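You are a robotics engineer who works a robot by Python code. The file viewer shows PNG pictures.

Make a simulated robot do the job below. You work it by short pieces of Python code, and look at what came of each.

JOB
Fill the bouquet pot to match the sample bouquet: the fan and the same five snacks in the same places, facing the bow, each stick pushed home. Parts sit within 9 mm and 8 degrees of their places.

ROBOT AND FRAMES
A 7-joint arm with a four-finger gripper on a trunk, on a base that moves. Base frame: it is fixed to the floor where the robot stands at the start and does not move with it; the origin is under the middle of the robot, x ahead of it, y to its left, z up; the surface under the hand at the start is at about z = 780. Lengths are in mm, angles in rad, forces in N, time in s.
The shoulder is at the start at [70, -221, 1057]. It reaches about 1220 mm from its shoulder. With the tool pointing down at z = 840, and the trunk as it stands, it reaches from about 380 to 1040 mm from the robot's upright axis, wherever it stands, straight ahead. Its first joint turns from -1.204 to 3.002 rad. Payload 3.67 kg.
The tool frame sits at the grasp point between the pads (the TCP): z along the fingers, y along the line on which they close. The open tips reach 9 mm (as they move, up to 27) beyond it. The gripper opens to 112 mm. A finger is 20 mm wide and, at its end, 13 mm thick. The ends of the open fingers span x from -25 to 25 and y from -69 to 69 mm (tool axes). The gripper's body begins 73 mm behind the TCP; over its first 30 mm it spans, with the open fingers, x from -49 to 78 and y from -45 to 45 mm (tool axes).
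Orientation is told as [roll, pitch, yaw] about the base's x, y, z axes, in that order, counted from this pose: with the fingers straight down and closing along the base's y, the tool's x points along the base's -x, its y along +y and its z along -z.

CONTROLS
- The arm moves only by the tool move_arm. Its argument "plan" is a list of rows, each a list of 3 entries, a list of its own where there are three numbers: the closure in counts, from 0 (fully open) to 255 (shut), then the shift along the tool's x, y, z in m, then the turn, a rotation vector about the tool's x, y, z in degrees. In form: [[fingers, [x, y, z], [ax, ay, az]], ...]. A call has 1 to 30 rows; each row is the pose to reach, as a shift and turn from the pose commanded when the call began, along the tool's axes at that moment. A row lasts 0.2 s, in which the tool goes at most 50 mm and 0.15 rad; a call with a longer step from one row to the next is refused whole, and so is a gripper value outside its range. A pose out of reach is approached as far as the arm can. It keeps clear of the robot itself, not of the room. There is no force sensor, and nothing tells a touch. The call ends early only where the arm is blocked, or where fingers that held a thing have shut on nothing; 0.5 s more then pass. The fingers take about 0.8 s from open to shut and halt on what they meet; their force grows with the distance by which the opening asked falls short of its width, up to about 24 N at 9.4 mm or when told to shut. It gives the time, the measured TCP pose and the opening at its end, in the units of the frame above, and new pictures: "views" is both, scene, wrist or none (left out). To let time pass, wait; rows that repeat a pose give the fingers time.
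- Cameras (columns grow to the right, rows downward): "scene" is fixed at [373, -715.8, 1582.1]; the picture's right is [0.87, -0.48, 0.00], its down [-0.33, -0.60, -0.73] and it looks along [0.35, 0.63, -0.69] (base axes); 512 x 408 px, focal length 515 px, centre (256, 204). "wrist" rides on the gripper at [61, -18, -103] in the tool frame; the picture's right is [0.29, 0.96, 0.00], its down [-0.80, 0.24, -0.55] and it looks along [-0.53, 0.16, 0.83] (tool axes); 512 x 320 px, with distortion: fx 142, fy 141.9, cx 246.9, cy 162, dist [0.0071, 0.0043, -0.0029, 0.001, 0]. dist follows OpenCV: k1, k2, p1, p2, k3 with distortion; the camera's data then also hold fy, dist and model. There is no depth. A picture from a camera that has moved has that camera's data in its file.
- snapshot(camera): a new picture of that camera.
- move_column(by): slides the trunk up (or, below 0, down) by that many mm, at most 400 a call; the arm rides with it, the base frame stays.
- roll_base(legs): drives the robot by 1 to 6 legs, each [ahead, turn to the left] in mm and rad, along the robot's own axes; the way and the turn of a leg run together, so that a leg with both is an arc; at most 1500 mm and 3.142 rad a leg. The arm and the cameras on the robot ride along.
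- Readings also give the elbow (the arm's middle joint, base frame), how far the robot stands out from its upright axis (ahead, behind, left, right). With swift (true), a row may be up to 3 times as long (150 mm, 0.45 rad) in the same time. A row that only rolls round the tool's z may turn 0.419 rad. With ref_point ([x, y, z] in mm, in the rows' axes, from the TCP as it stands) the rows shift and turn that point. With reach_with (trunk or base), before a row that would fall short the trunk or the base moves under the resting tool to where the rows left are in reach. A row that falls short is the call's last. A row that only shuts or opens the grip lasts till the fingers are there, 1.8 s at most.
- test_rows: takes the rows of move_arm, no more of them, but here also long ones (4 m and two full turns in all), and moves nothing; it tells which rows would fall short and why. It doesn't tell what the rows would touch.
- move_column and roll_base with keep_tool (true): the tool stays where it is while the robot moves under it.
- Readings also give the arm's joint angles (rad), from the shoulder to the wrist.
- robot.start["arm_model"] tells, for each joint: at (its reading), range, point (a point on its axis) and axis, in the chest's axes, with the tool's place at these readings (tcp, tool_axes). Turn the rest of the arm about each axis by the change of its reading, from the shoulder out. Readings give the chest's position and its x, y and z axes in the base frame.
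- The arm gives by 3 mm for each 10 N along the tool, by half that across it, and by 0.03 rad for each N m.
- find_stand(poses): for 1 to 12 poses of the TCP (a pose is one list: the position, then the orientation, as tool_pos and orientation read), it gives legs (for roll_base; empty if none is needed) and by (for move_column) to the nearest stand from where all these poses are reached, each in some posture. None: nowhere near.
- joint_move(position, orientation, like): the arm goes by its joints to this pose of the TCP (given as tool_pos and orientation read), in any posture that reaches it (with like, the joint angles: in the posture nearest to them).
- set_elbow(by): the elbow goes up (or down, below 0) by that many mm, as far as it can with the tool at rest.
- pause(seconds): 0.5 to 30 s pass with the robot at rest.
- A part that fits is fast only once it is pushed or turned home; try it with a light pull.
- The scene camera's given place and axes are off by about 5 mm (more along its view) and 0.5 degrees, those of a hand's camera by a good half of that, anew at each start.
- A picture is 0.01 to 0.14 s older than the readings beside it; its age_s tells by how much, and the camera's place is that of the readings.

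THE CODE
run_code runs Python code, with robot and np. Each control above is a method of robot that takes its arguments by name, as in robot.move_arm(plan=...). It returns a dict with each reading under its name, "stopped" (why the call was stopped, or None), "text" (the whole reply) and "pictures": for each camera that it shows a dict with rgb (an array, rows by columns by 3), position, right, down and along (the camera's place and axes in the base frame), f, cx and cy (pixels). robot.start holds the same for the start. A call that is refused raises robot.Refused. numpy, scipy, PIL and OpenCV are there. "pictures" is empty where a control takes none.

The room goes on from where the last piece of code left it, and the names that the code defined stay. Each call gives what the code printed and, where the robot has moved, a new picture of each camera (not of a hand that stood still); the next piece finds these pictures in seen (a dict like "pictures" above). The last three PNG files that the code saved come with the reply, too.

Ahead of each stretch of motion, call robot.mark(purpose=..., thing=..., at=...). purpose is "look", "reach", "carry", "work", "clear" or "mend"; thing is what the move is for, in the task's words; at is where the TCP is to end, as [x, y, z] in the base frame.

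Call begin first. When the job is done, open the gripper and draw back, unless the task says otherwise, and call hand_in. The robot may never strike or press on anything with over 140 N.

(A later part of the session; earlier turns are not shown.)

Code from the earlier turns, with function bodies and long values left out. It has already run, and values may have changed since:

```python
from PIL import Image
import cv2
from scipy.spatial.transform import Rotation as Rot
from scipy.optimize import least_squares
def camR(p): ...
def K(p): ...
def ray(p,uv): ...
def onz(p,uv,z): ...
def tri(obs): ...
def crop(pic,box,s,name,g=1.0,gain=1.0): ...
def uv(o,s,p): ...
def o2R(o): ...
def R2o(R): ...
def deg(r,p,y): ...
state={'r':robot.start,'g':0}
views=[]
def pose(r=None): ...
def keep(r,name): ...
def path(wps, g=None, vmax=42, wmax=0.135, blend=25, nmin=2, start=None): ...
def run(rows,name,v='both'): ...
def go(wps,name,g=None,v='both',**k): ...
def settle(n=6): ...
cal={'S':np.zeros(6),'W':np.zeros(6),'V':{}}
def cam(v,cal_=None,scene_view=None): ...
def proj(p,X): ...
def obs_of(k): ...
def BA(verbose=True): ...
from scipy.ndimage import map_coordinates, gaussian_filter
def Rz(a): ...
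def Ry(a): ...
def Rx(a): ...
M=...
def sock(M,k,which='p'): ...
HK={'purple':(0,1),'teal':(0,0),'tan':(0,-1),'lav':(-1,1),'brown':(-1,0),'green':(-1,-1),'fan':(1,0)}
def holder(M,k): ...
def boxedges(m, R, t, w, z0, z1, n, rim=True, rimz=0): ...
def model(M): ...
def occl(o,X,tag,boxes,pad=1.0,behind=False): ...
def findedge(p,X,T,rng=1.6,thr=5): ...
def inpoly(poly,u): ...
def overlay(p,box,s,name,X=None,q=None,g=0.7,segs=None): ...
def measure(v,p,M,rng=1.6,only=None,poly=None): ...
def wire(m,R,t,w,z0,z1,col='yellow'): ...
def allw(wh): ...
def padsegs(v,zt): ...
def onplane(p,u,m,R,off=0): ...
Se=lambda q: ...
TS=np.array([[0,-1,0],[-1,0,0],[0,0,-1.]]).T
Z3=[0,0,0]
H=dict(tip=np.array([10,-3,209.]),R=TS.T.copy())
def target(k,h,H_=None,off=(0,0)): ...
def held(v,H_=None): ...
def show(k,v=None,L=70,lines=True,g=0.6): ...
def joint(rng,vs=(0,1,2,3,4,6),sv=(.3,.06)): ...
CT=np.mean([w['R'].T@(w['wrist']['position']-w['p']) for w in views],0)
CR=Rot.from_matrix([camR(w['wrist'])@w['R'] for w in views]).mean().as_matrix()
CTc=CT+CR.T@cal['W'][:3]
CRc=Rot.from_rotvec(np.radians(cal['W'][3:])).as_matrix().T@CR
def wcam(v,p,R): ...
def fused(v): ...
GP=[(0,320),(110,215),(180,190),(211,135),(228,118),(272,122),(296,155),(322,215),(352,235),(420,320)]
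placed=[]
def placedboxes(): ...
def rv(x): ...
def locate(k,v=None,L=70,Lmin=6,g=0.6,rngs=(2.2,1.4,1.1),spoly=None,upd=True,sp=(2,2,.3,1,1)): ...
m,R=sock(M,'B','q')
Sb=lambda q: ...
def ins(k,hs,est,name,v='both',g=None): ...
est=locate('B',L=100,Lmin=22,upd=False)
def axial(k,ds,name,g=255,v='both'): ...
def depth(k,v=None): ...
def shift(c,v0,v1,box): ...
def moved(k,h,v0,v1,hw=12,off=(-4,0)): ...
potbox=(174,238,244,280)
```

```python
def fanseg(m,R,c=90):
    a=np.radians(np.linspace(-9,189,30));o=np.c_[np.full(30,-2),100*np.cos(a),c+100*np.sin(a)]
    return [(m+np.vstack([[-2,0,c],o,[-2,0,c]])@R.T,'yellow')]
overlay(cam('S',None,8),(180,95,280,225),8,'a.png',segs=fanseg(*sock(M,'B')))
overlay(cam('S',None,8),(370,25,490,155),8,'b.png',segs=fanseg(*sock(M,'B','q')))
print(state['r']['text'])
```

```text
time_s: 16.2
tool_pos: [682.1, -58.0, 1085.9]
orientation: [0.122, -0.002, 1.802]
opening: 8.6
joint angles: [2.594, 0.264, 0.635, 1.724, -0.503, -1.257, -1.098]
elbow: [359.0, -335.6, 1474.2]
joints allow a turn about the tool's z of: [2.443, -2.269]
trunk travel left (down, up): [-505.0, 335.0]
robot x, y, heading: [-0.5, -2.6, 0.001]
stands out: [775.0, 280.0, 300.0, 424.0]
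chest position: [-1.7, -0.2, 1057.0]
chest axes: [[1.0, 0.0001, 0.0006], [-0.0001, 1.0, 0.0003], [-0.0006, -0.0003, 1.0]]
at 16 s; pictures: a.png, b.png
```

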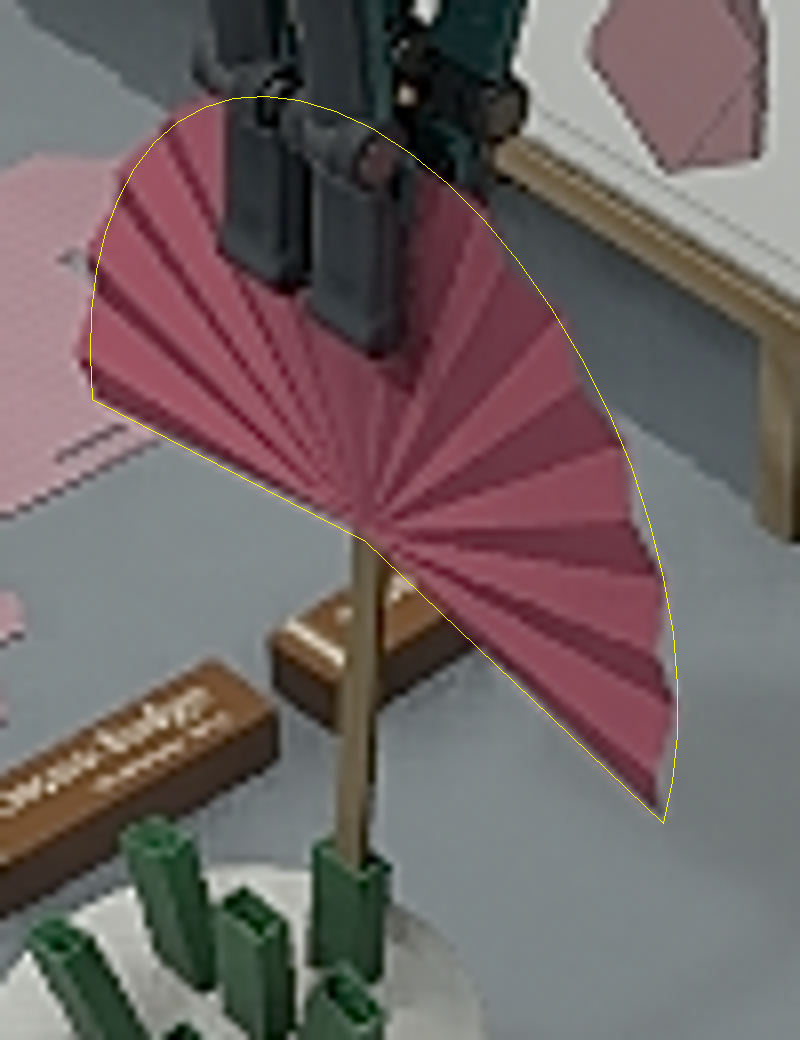

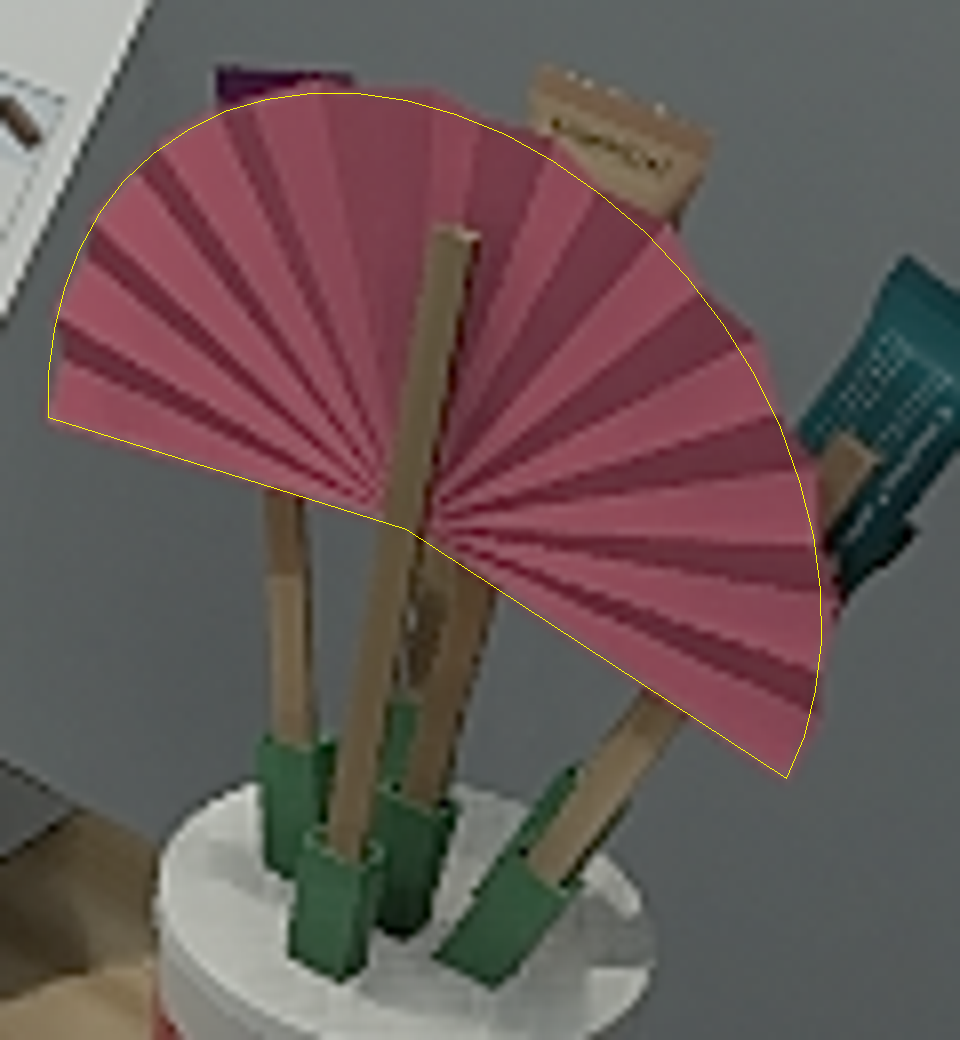

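```python
r=axial('B',[5,9,11],'fanpull')
print(depth('B'),moved('B',112,8,9),'pot',shift('scene',8,9,potbox),'in hand',shift('wrist',8,9,(262,30,290,70)))
```

```text
fanpull 9 rows 3 t 17.2 [682.8, -57.7, 1091.1] [  7.277  -0.344 103.304] open 8.6 stopped None q [2.597, 0.264, 0.637, 1.716, -0.496, -1.271, -1.103]
[  1.046   1.516 -27.981] (4.79, array([ 0.345, -2.299])) pot [-0.  0.] in hand [-0.073 -0.026]
at 17 s; pictures: scene, wrist
```

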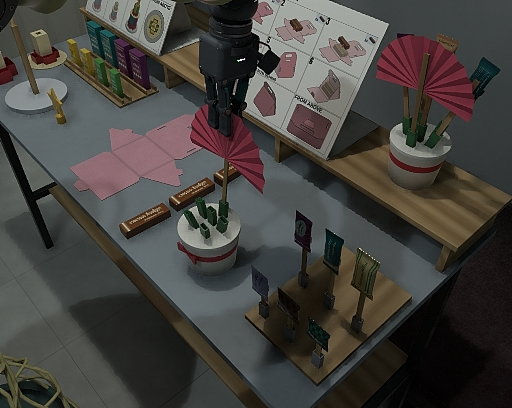

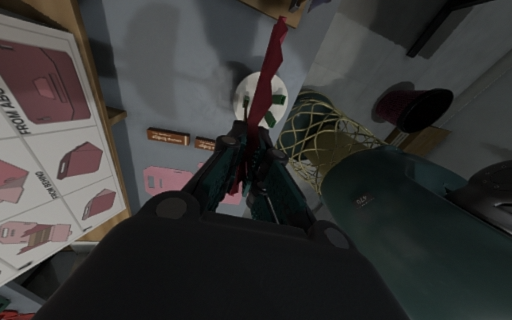

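```python
print('6->7',moved('B',135,6,7))
for ds in([-3,-6],[-3,-5],[-3,-5]):
    r=axial('B',ds,'fanpush');v=len(views)-1
    print(depth('B'),moved('B',112,8,v),'pot',shift('scene',8,v,potbox),'in hand',shift('wrist',8,v,(262,30,290,70)))
```

```text
6->7 (-23.6, array([-0.138, 11.792]))
fanpush 10 rows 2 t 17.8 [682.3, -57.1, 1086.8] [  7.277  -0.229 103.304] open 8.6 stopped None q [2.594, 0.262, 0.635, 1.723, -0.499, -1.26, -1.1]
[ -0.012   1.816 -31.286] (0.05, array([-0.101, -0.033])) pot [-0.002  0.001] in hand [-0.058 -0.092]
fanpush 11 rows 2 t 18.6 [681.2, -57.0, 1086.0] [  7.162   0.057 103.304] open 8.6 stopped None q [2.59, 0.267, 0.642, 1.724, -0.51, -1.262, -1.091]
[  0.407   1.562 -32.425] (-0.05, array([-0.516, -0.009])) pot [-0.     0.001] in hand [-0.038 -0.135]
fanpush 12 rows 2 t 19.2 [681.4, -57.4, 1085.9] [  6.875   0.115 103.19 ] open 8.6 stopped None q [2.59, 0.267, 0.641, 1.724, -0.51, -1.258, -1.091]
[  1.086   1.525 -32.086] (-0.24, array([-0.352,  0.095])) pot [0.001 0.005] in hand [ 0.022 -0.093]
at 19 s; pictures: scene, wrist
```

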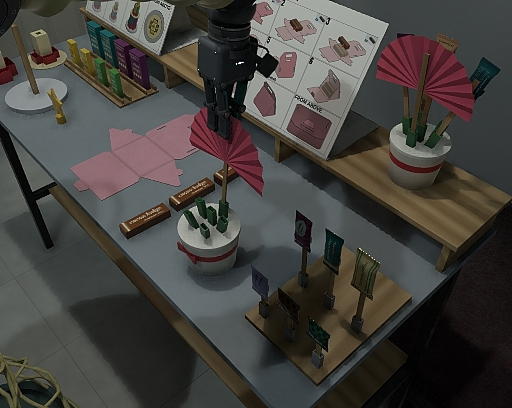

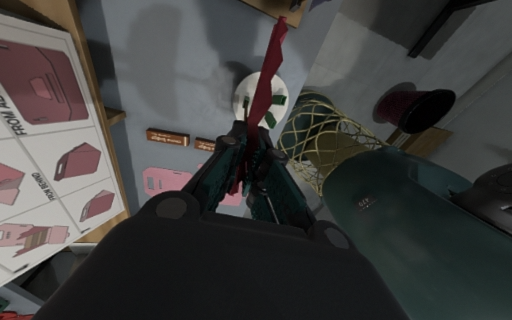

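```python
print(state['r']['text'])
def keep(r,name):
    state['r']=r
    if r['pictures']:
        p,R=pose(r); views.append(dict(name=name,p=p,R=R,open=r['opening'],chest=r['chest axes'],**r['pictures']))
for v in range(6,13): print(v,fused(v)[0],np.degrees(R2o(fused(v)[1])),depth('B',v),shift('scene',8,v,(205,30,250,75)))
```

```text
time_s: 19.2
tool_pos: [681.4, -57.4, 1085.9]
orientation: [0.12, 0.002, 1.801]
opening: 8.6
joint angles: [2.59, 0.267, 0.641, 1.724, -0.51, -1.258, -1.091]
elbow: [361.7, -339.8, 1475.7]
joints allow a turn about the tool's z of: [2.443, -2.269]
trunk travel left (down, up): [-505.0, 335.0]
robot x, y, heading: [-0.5, -2.6, 0.001]
stands out: [775.0, 280.0, 300.0, 426.0]
chest position: [-2.1, -0.7, 1056.3]
chest axes: [[1.0, 0.0001, 0.0012], [-0.0001, 1.0, 0.0002], [-0.0012, -0.0002, 1.0]]
6 [ 684.899  -60.632 1131.496] [  6.584  -0.088 103.31 ] [-0.547 -2.091 12.932] [ -0.3   -24.925]
7 [ 686.261  -58.286 1104.19 ] [  7.44   -0.115 103.322] [  1.508  -0.035 -14.016] [  2.399 -11.971]
8 [ 682.398  -57.529 1086.652] [  6.983  -0.089 103.226] [  1.682   1.53  -31.83 ] [-0. -0.]
9 [ 683.425  -57.716 1090.452] [  7.3    -0.209 103.29 ] [  1.046   1.516 -27.981] [ 0.922 -3.202]
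10 [ 681.981  -57.596 1087.284] [  7.318  -0.166 103.263] [ -0.012   1.816 -31.286] [ 0.118 -0.15 ]
11 [ 681.546  -57.24  1086.135] [  7.147   0.026 103.304] [  0.407   1.562 -32.425] [-0.806 -0.202]
12 [ 681.54   -57.045 1086.447] [  6.956   0.094 103.265] [  1.086   1.525 -32.086] [-0.67  -0.002]
at 19 s; pictures: none, as the robot has not moved
```

```python
tot=0
for ds in([4,8],[3],[2.5],[2],[1.5]):
    r=axial('B',ds,'fanpull');v=len(views)-1;tot+=ds[-1];mv=moved('B',112,8,v)
    print('   ',tot,depth('B'),mv,'pot',shift('scene',8,v,potbox),'in hand',shift('wrist',8,v,(262,30,290,70)),r['chest axes'][0])
    if mv[0]>1.0: break
```

```text
fanpull 13 rows 2 t 20.0 [683.3, -57.0, 1087.4] [  7.105  -0.172 103.132] open 8.6 stopped None q [2.59, 0.269, 0.642, 1.723, -0.508, -1.262, -1.094]
    8 [  1.8     1.793 -31.712] (-0.14, array([0.131, 0.075])) pot [-0.     0.007] in hand [ 0.043 -0.021] [1.0, 0.0, 0.0003]
fanpull 14 rows 1 t 20.6 [682.8, -57.6, 1087.7] [  7.219  -0.115 103.247] open 8.6 stopped None q [2.592, 0.267, 0.642, 1.721, -0.506, -1.265, -1.094]
    11 [  0.807   1.306 -30.639] (0.51, array([ 0.016, -0.247])) pot [-0.     0.008] in hand [0.041 0.   ] [1.0, 0.0, -0.0003]
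fanpull 15 rows 1 t 21.0 [682.6, -58.9, 1087.8] [  7.219  -0.229 103.247] open 8.6 stopped None q [2.592, 0.269, 0.642, 1.721, -0.506, -1.265, -1.096]
    13.5 [  0.6     1.166 -29.84 ] (1.32, array([ 0.096, -0.633])) pot [-0.001  0.007] in hand [ 0.038 -0.022] [1.0, 0.0, -0.0002]
at 21 s; pictures: scene, wrist
```

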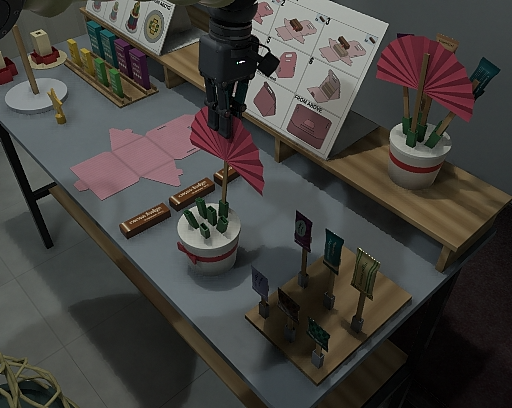

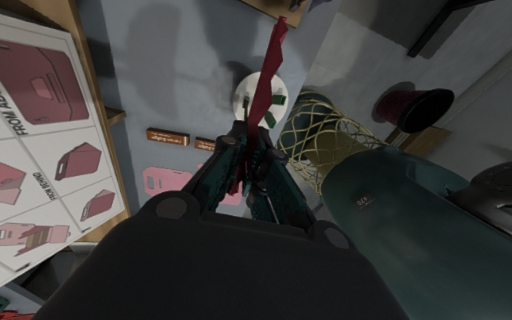

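```python
robot.mark(purpose="mend",thing="fan",at=target('B',8)[0].tolist())
r=axial('B',[10,28,39],'fanlift')
est=locate('B',L=100);print(r['chest axes'][0],moved('B',112,8,len(views)-1))
```

```text
fanlift 16 rows 3 t 22.0 [687.5, -57.6, 1129.3] [  7.219  -0.229 103.247] open 8.6 stopped None q [2.615, 0.267, 0.656, 1.663, -0.482, -1.34, -1.115]
x [-0.116 -0.253 -0.055 -0.027  0.009 -0.021 -0.241 -0.267  0.    -0.219  0.393] n 47 [31, 28] cost 18.5 tip in hand [ 11.243  -3.859 205.899]
tip in socket frame [-0.207 -0.341 11.408] tilt [-0.338  0.271  0.134]
[1.0, 0.0, -0.0002] (42.87, array([  1.168, -20.677]))
at 22 s; pictures: scene, wrist, a.png, b.png
```

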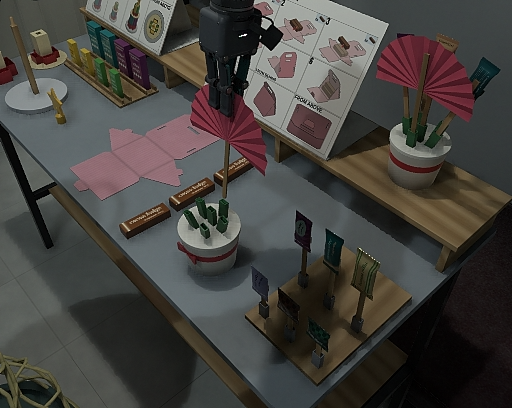

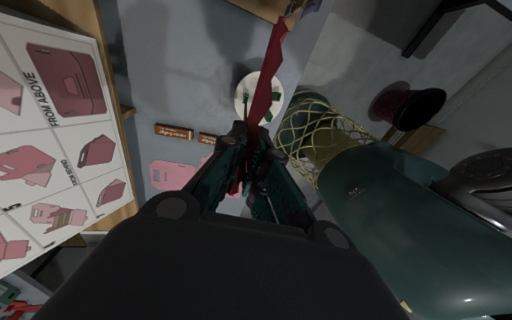

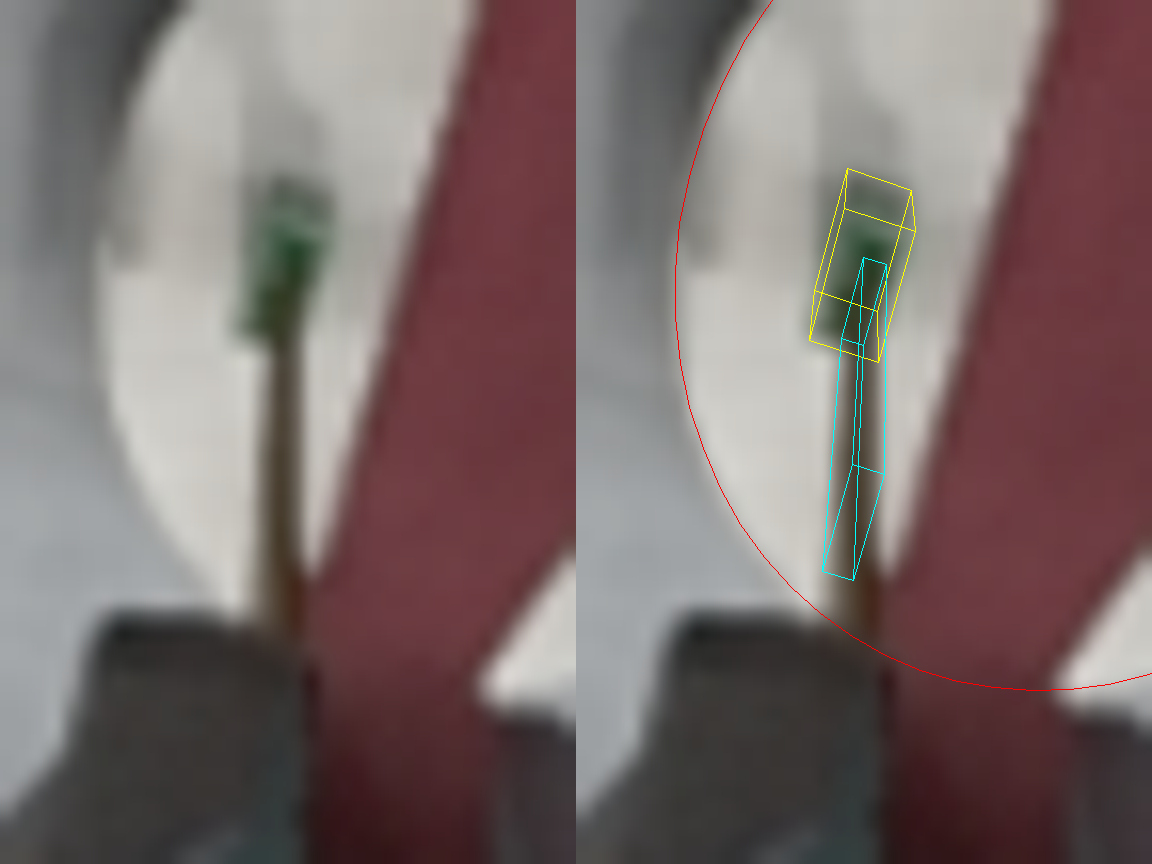

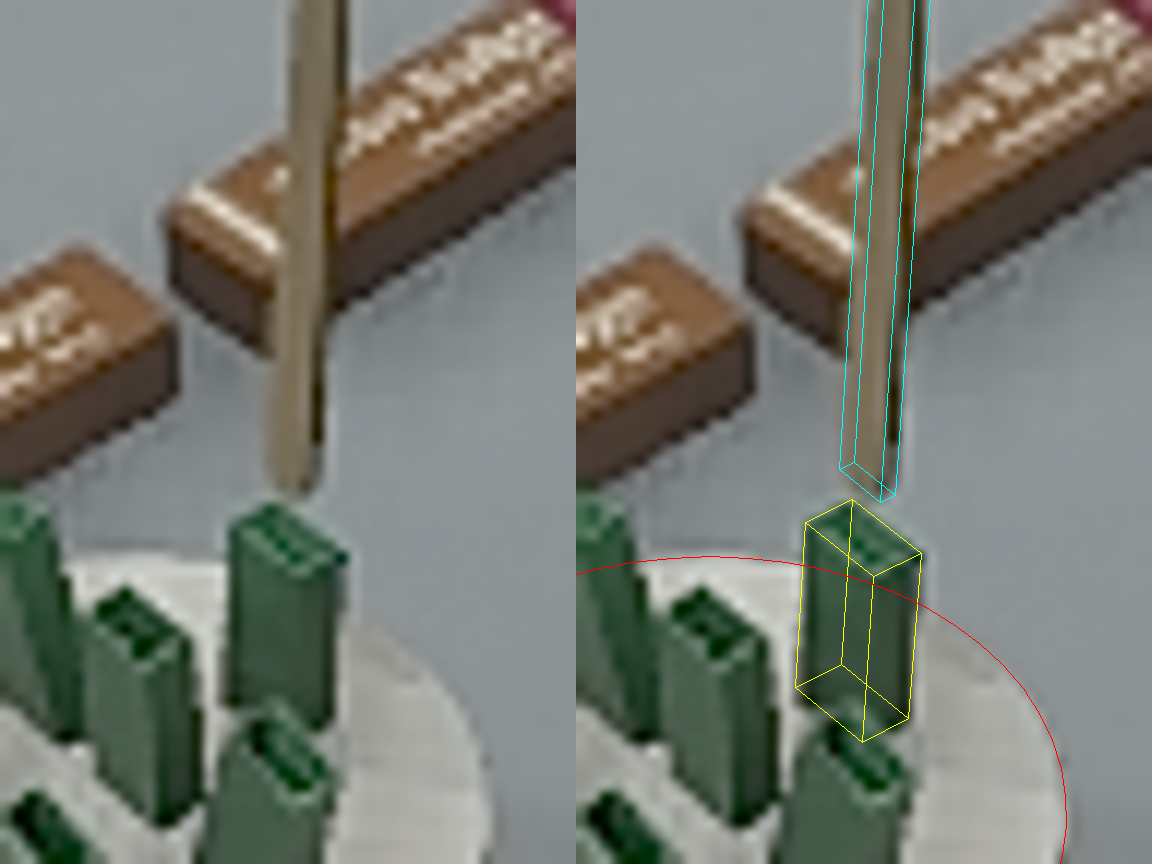

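```python
robot.mark(purpose="work",thing="fan",at=target('B',-32)[0].tolist())
r=ins('B',[6,0,-6,-14,-22,-28,-33,-37,-39],est,'fanpush2');settle(3);v=len(views)-1
print(depth('B'),moved('B',112,8,v),'pot',shift('scene',8,v,potbox),'in hand',shift('wrist',16,v,(262,30,290,70)),r['chest axes'][0])
```

```text
fanpush2 17 rows 9 t 24.0 [682.1, -58.5, 1086.9] [  6.589  -0.286 103.304] open 8.6 stopped None q [2.594, 0.269, 0.635, 1.728, -0.504, -1.251, -1.098]
[  0.94    0.342 -31.937] (-0.53, array([0.04 , 0.261])) pot [-0.     0.006] in hand [ 0.379 -0.232] [1.0, 0.0, 0.0008]
at 24 s; pictures: scene, wrist
```

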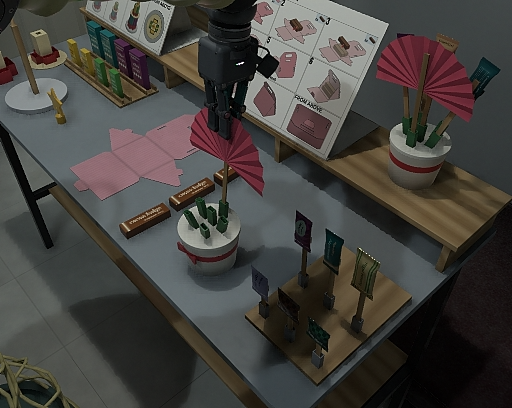

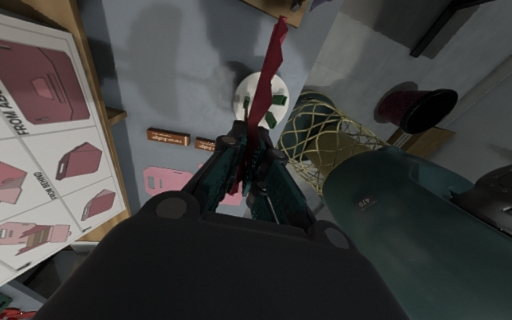

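```python
tot=0
for ds in([4],[2]):
    r=axial('B',ds,'fanpull2');v=len(views)-1;tot+=ds[-1];mv=moved('B',112,17,v)
    print('   ',tot,depth('B'),mv,'pot',shift('scene',8,v,potbox),'in hand',shift('wrist',17,v,(262,30,290,70)),r['chest axes'][0],shift('scene',17,v,(205,30,250,75)))
    if mv[0]>1.0: break
```

```text
fanpull2 18 rows 1 t 24.7 [682.2, -58.7, 1085.6] [  6.646  -0.401 103.304] open 8.6 stopped None q [2.595, 0.271, 0.635, 1.728, -0.504, -1.251, -1.1]
    4 [  1.095   0.637 -32.134] (-0.1, array([0.17 , 0.061])) pot [-0.002  0.009] in hand [ 0.022 -0.075] [1.0, 0.0, 0.0005] [0.498 0.241]
fanpull2 19 rows 1 t 25.3 [682.5, -58.4, 1085.6] [  6.761  -0.401 103.304] open 8.6 stopped None q [2.595, 0.269, 0.635, 1.726, -0.503, -1.253, -1.1]
    6 [  1.047   0.777 -32.078] (0.07, array([ 0.271, -0.016])) pot [-0.     0.012] in hand [ 0.022 -0.053] [1.0, 0.0, 0.0001] [ 0.76  -0.007]
at 25 s; pictures: scene, wrist
```

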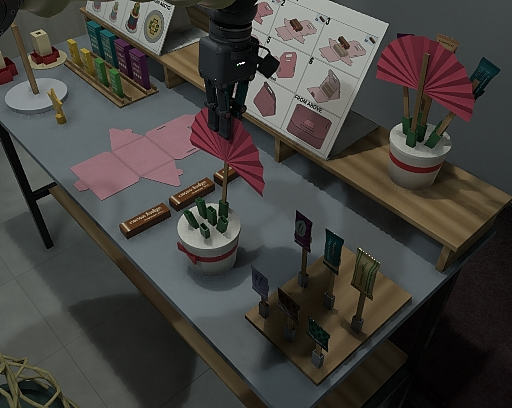

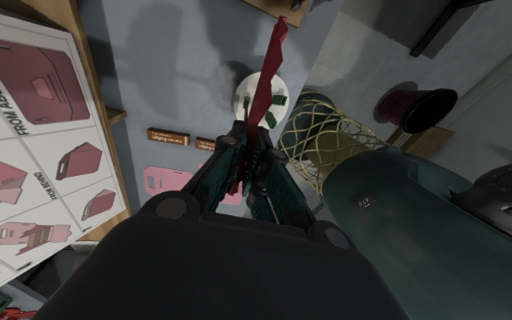

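```python
for ds in([2.5],):
    r=axial('B',ds,'fanpull2');v=len(views)-1;tot+=ds[-1];mv=moved('B',112,17,v)
    print('   ',tot,depth('B'),mv,'pot',shift('scene',8,v,potbox),'in hand',shift('wrist',17,v,(262,30,290,70)),r['chest axes'][0],shift('scene',17,v,(205,30,250,75)))
```

```text
fanpull2 20 rows 1 t 25.8 [682.6, -59.4, 1085.3] [  6.818  -0.458 103.247] open 8.6 stopped None q [2.594, 0.271, 0.635, 1.726, -0.501, -1.255, -1.101]
    8.5 [  0.906  -0.192 -32.251] (0.05, array([ 0.349, -0.   ])) pot [-0.     0.009] in hand [ 0.021 -0.093] [1.0, 0.0, -0.0001] [1.152 0.079]
at 26 s; pictures: scene, wrist
```

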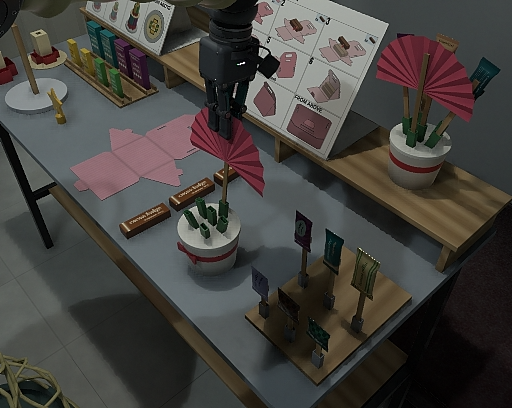

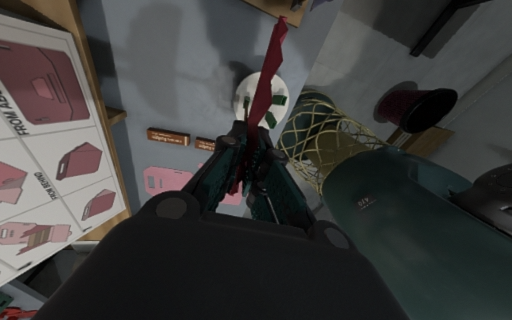

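```python
for ds in([1.5],):
    r=axial('B',ds,'fanpull2');v=len(views)-1;tot+=ds[-1];mv=moved('B',112,17,v)
    print('   ',tot,depth('B'),mv,'pot',shift('scene',8,v,potbox),'in hand',shift('wrist',17,v,(262,30,290,70)),r['chest axes'][0],shift('scene',17,v,(205,30,250,75)))
```

```text
fanpull2 21 rows 1 t 26.3 [682.0, -59.3, 1086.3] [  6.818  -0.573 103.247] open 8.6 stopped None q [2.595, 0.271, 0.637, 1.724, -0.501, -1.257, -1.101]
    10.0 [  1.544   0.139 -31.324] (0.61, array([ 0.479, -0.265])) pot [-0.001  0.011] in hand [ 0.016 -0.062] [1.0, 0.0, -0.0002] [ 1.357 -0.253]
at 26 s; pictures: scene, wrist
```

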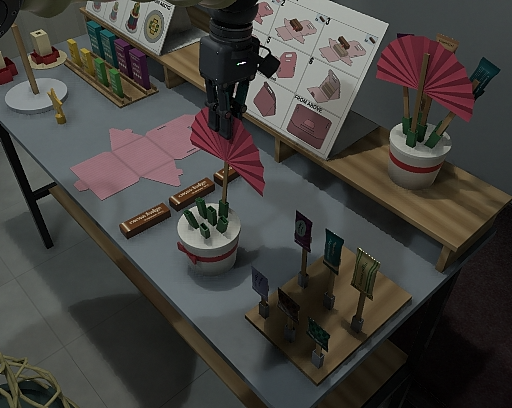

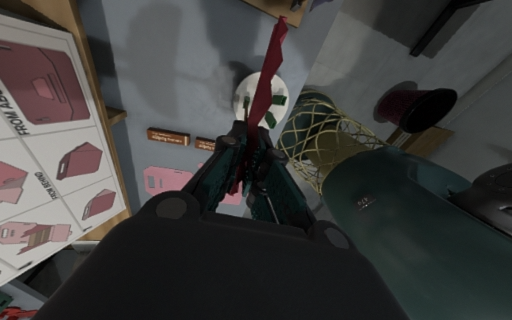

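```python
robot.mark(purpose="clear",thing="fan",at=(pose()[0]+sock(M,'B')[1][:,2]*60).tolist())
r=axial('B',[-1,-1],'fanopen',g=[215,185]);v=len(views)-1
print(moved('B',112,17,v),moved('B',112,21,v),r['chest axes'][0],shift('scene',21,v,(205,20,250,60)),depth('B'))
overlay(cam('S',None,v),(180,95,280,225),8,'a.png',segs=fanseg(*sock(M,'B')))
m,R=sock(M,'B');overlay(wcam(v,*fused(v)),(200,10,320,210),5,'b.png',segs=fanseg(m,R)+wire(m,R,3,10,0,165,'cyan')+allw('p')[-1:])
```

```text
fanopen 22 rows 2 t 27.0 [684.4, -58.9, 1086.7] [  6.818  -0.573 103.247] open 30.2 stopped None q [2.592, 0.271, 0.637, 1.724, -0.501, -1.255, -1.101]
(1.21, array([ 2.379, -0.436])) (0.61, array([ 1.871, -0.176])) [1.0, 0.0, -0.0001] [0.392 0.405] [  2.775  -0.147 -31.945]
at 27 s; pictures: scene, wrist, a.png, b.png
```

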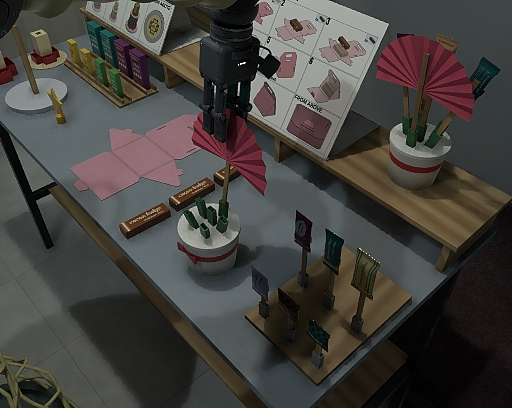

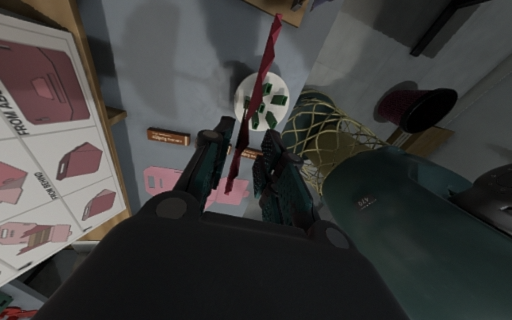

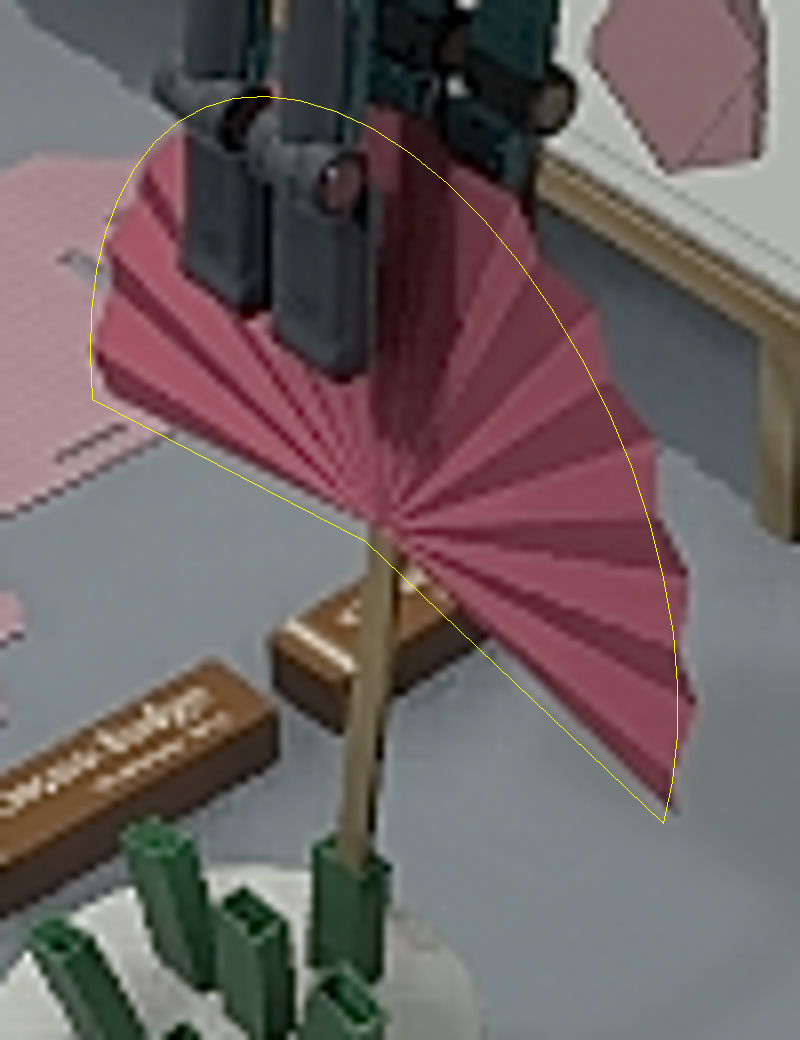

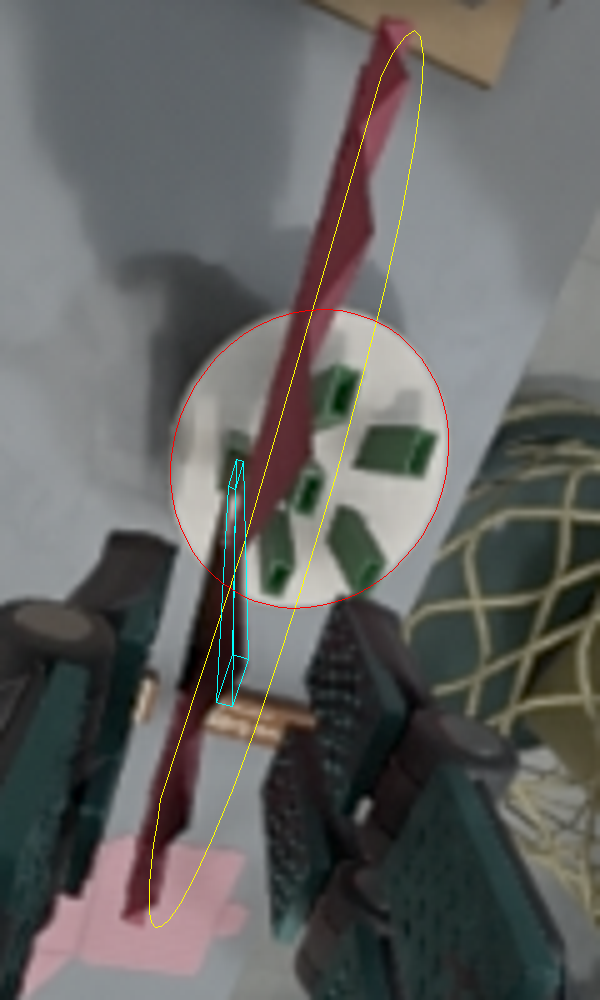

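```python
sg=[]
for k,top in (('teal',995),('tan',998),('purple',982),('green',915),('lav',919)):
    m,R=holder(M,k);Rl=R@Ry(-1.8);b=m-R[:,2]*20
    sg+=wire(b,Rl,3,10,20,(945 if HK[k][0]==0 else 895)-b[2],'cyan')
    z0={'green':869,'lav':862}.get(k,908)
    sg+=wire(b-Rl[:,0]*7,Rl,0.1,{'teal':36,'tan':42,'purple':38,'green':45,'lav':40}[k],z0-b[2],top-b[2])
overlay(wcam(5,*fused(5)),(270,60,480,220),6,'a.png',segs=sg,g=0.55)
overlay(cam(3),(275,70,395,190),9,'b.png',segs=sg,g=0.55)
overlay(cam('S',None,2),(240,200,400,380),6,'c.png',segs=sg,g=0.6)
```

```text
at 27 s; pictures: a.png, b.png, c.png
```

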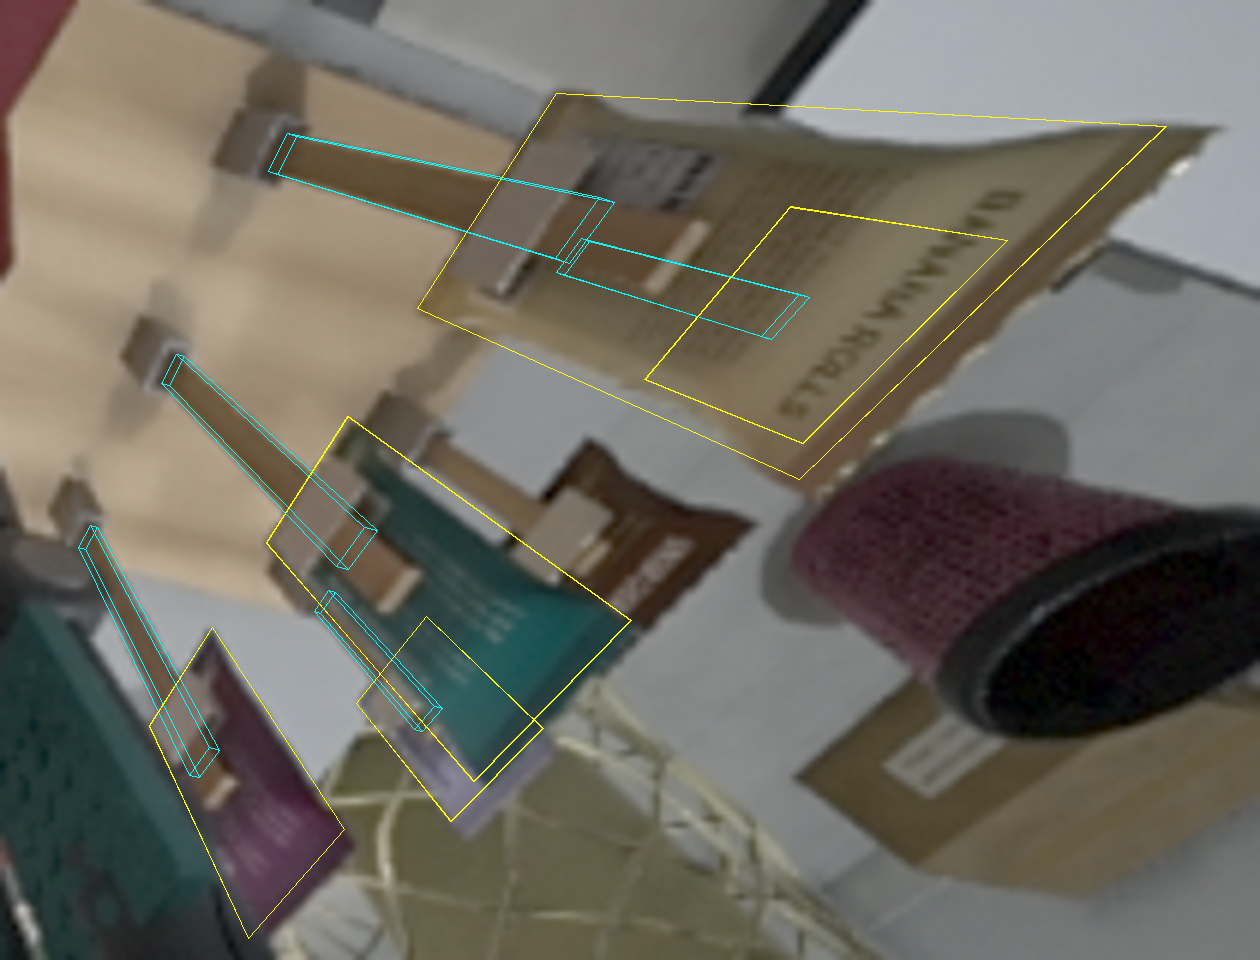

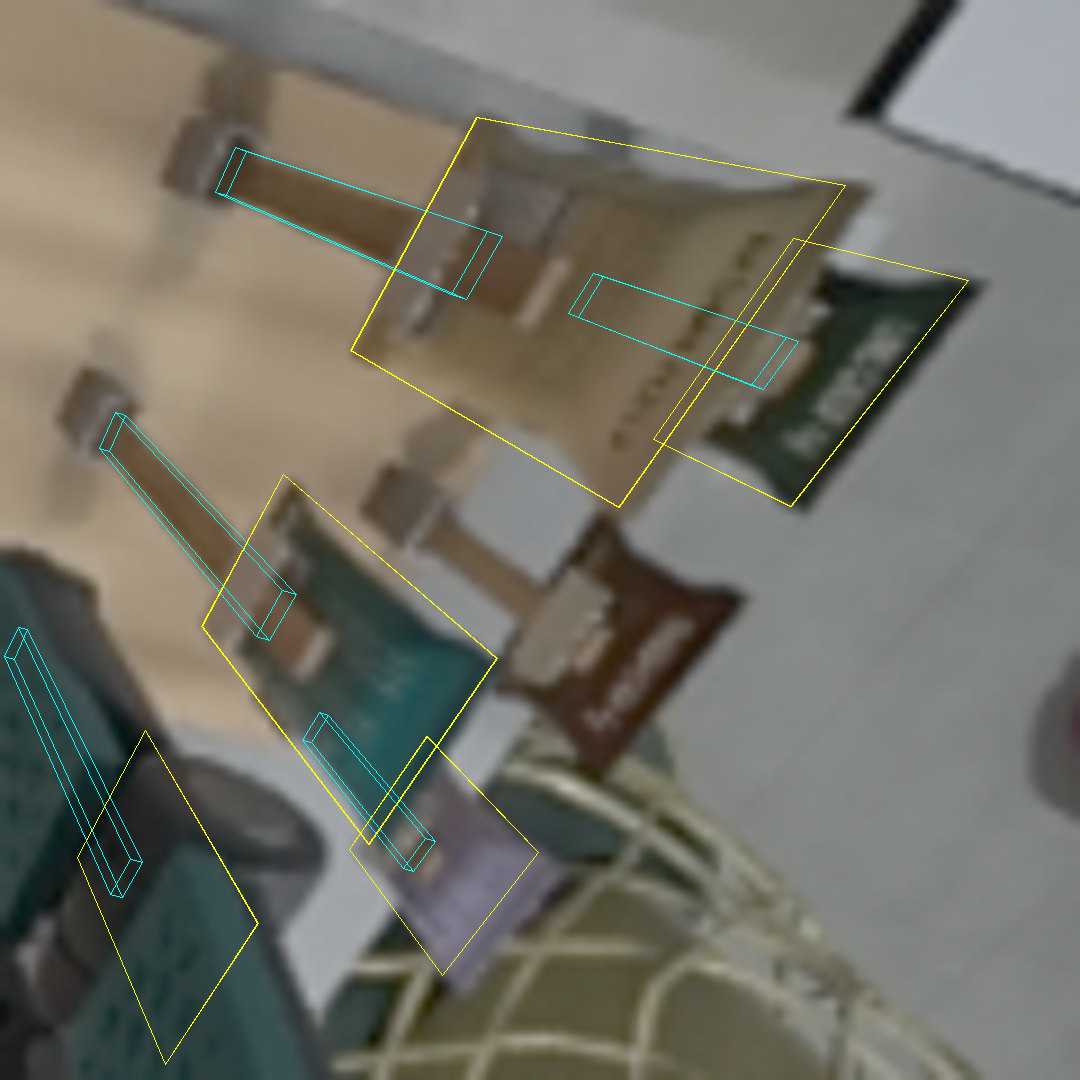

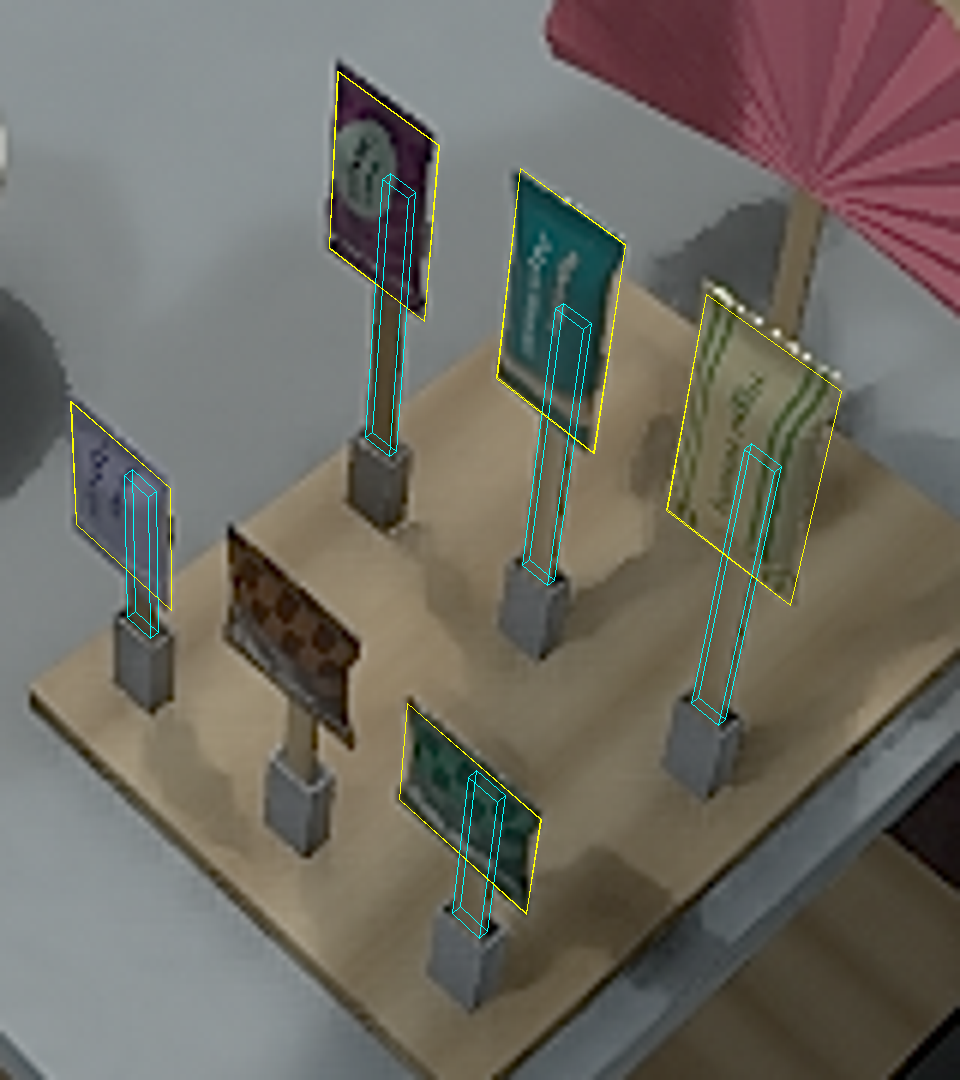

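```python
def grasp_pose(k,z,dx=10,du=-6.5):
    m,R=holder(M,k);G=m+R@[du,dx,0];G[2]=z;return G,R@TS
def inrack(k,p): m,R=holder(M,k);return R.T@(p-m)+[0,0,m[2]]
G=grasp_pose('teal',973)
p,R=fused(len(views)-1);a=sock(M,'B')[1][:,2]
rows=path([(p+a*72,R),(G[0]+[0,0,125],G[1]),(G[0]+[0,0,52],G[1])],g=lambda s:185-20*min(1,2*s),blend=40,start=(p,R))
robot.mark(purpose="reach",thing="teal snack",at=G[0].tolist())
r=run(rows,'tealpre');settle(3);v=len(views)-1
print(inrack('teal',fused(v)[0]),moved('B',112,22,v))
crop(views[-1]['wrist'],(170,40,330,220),6,'a.png',0.55)
```

```text
tealpre 23 rows 11 t 29.8 [752.7, -288.7, 1024.5] [  0.344  -0.057 102.846] open 38.3 stopped None q [2.566, 0.541, 0.435, 1.71, -0.749, -1.152, -1.307]
[  -6.914   10.886 1024.725] (-40.78, array([27.325, 21.482]))
at 30 s; pictures: scene, wrist, a.png
```

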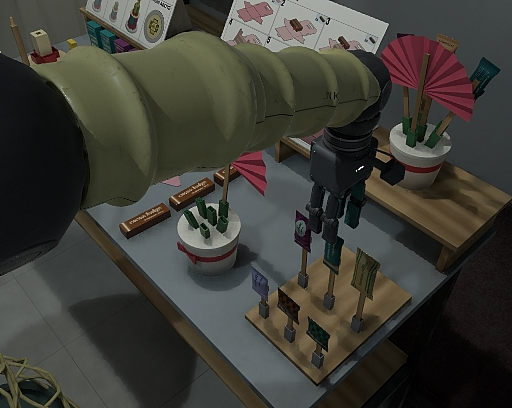

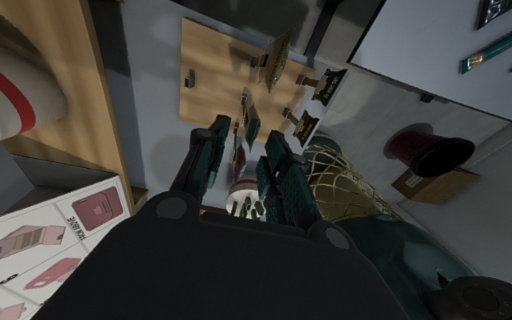

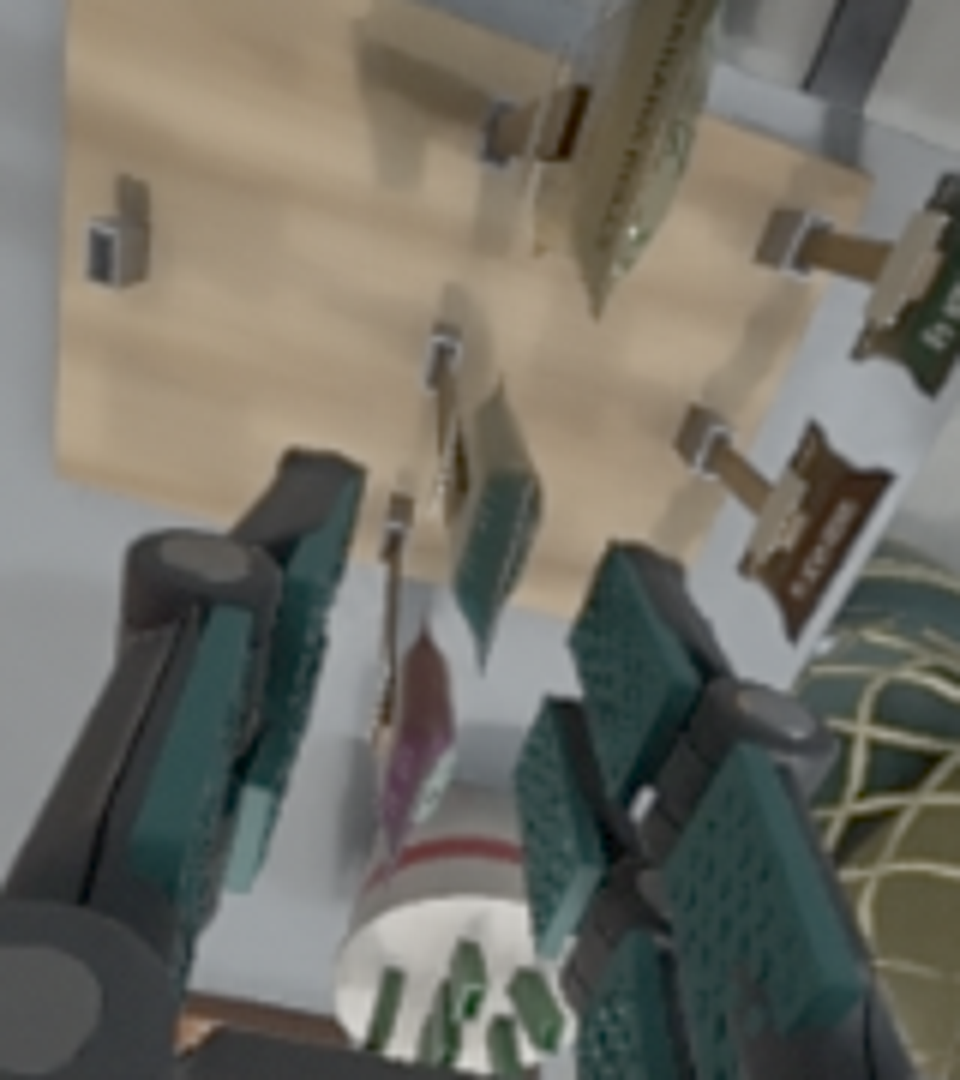

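```python
def grab(k,G,name):
    st=fused(len(views)-1)
    rows=path([G],vmax=26,start=st);rows[-1][0]=state['g']+15
    rows.append([255]+rows[-1][1:])
    r=run(rows,name);settle(3);p,R=fused(len(views)-1);m,Rh=holder(M,k)
    tip=R.T@(m-32*Rh[:,2]-p);print('at',inrack(k,p),'tip in hand',tip)
    H['tip']=np.array([tip[0],-(r['opening']+1)/2+1.5,tip[2]]);H['R']=TS.T.copy()
    return r
r=grab('teal',grasp_pose('teal',973,du=-7.5),'tealgrip')
crop(views[-1]['wrist'],(170,40,330,220),6,'a.png',0.55)
```

```text
tealgrip 24 rows 4 t 31.3 [750.4, -289.8, 975.4] [ -0.172   0.    102.846] open 16.6 stopped None q [2.522, 0.55, 0.414, 1.752, -0.791, -1.066, -1.283]
at [ -9.917   9.847 975.557] tip in hand [  9.983  -9.339 181.456]
at 31 s; pictures: scene, wrist, a.png
```

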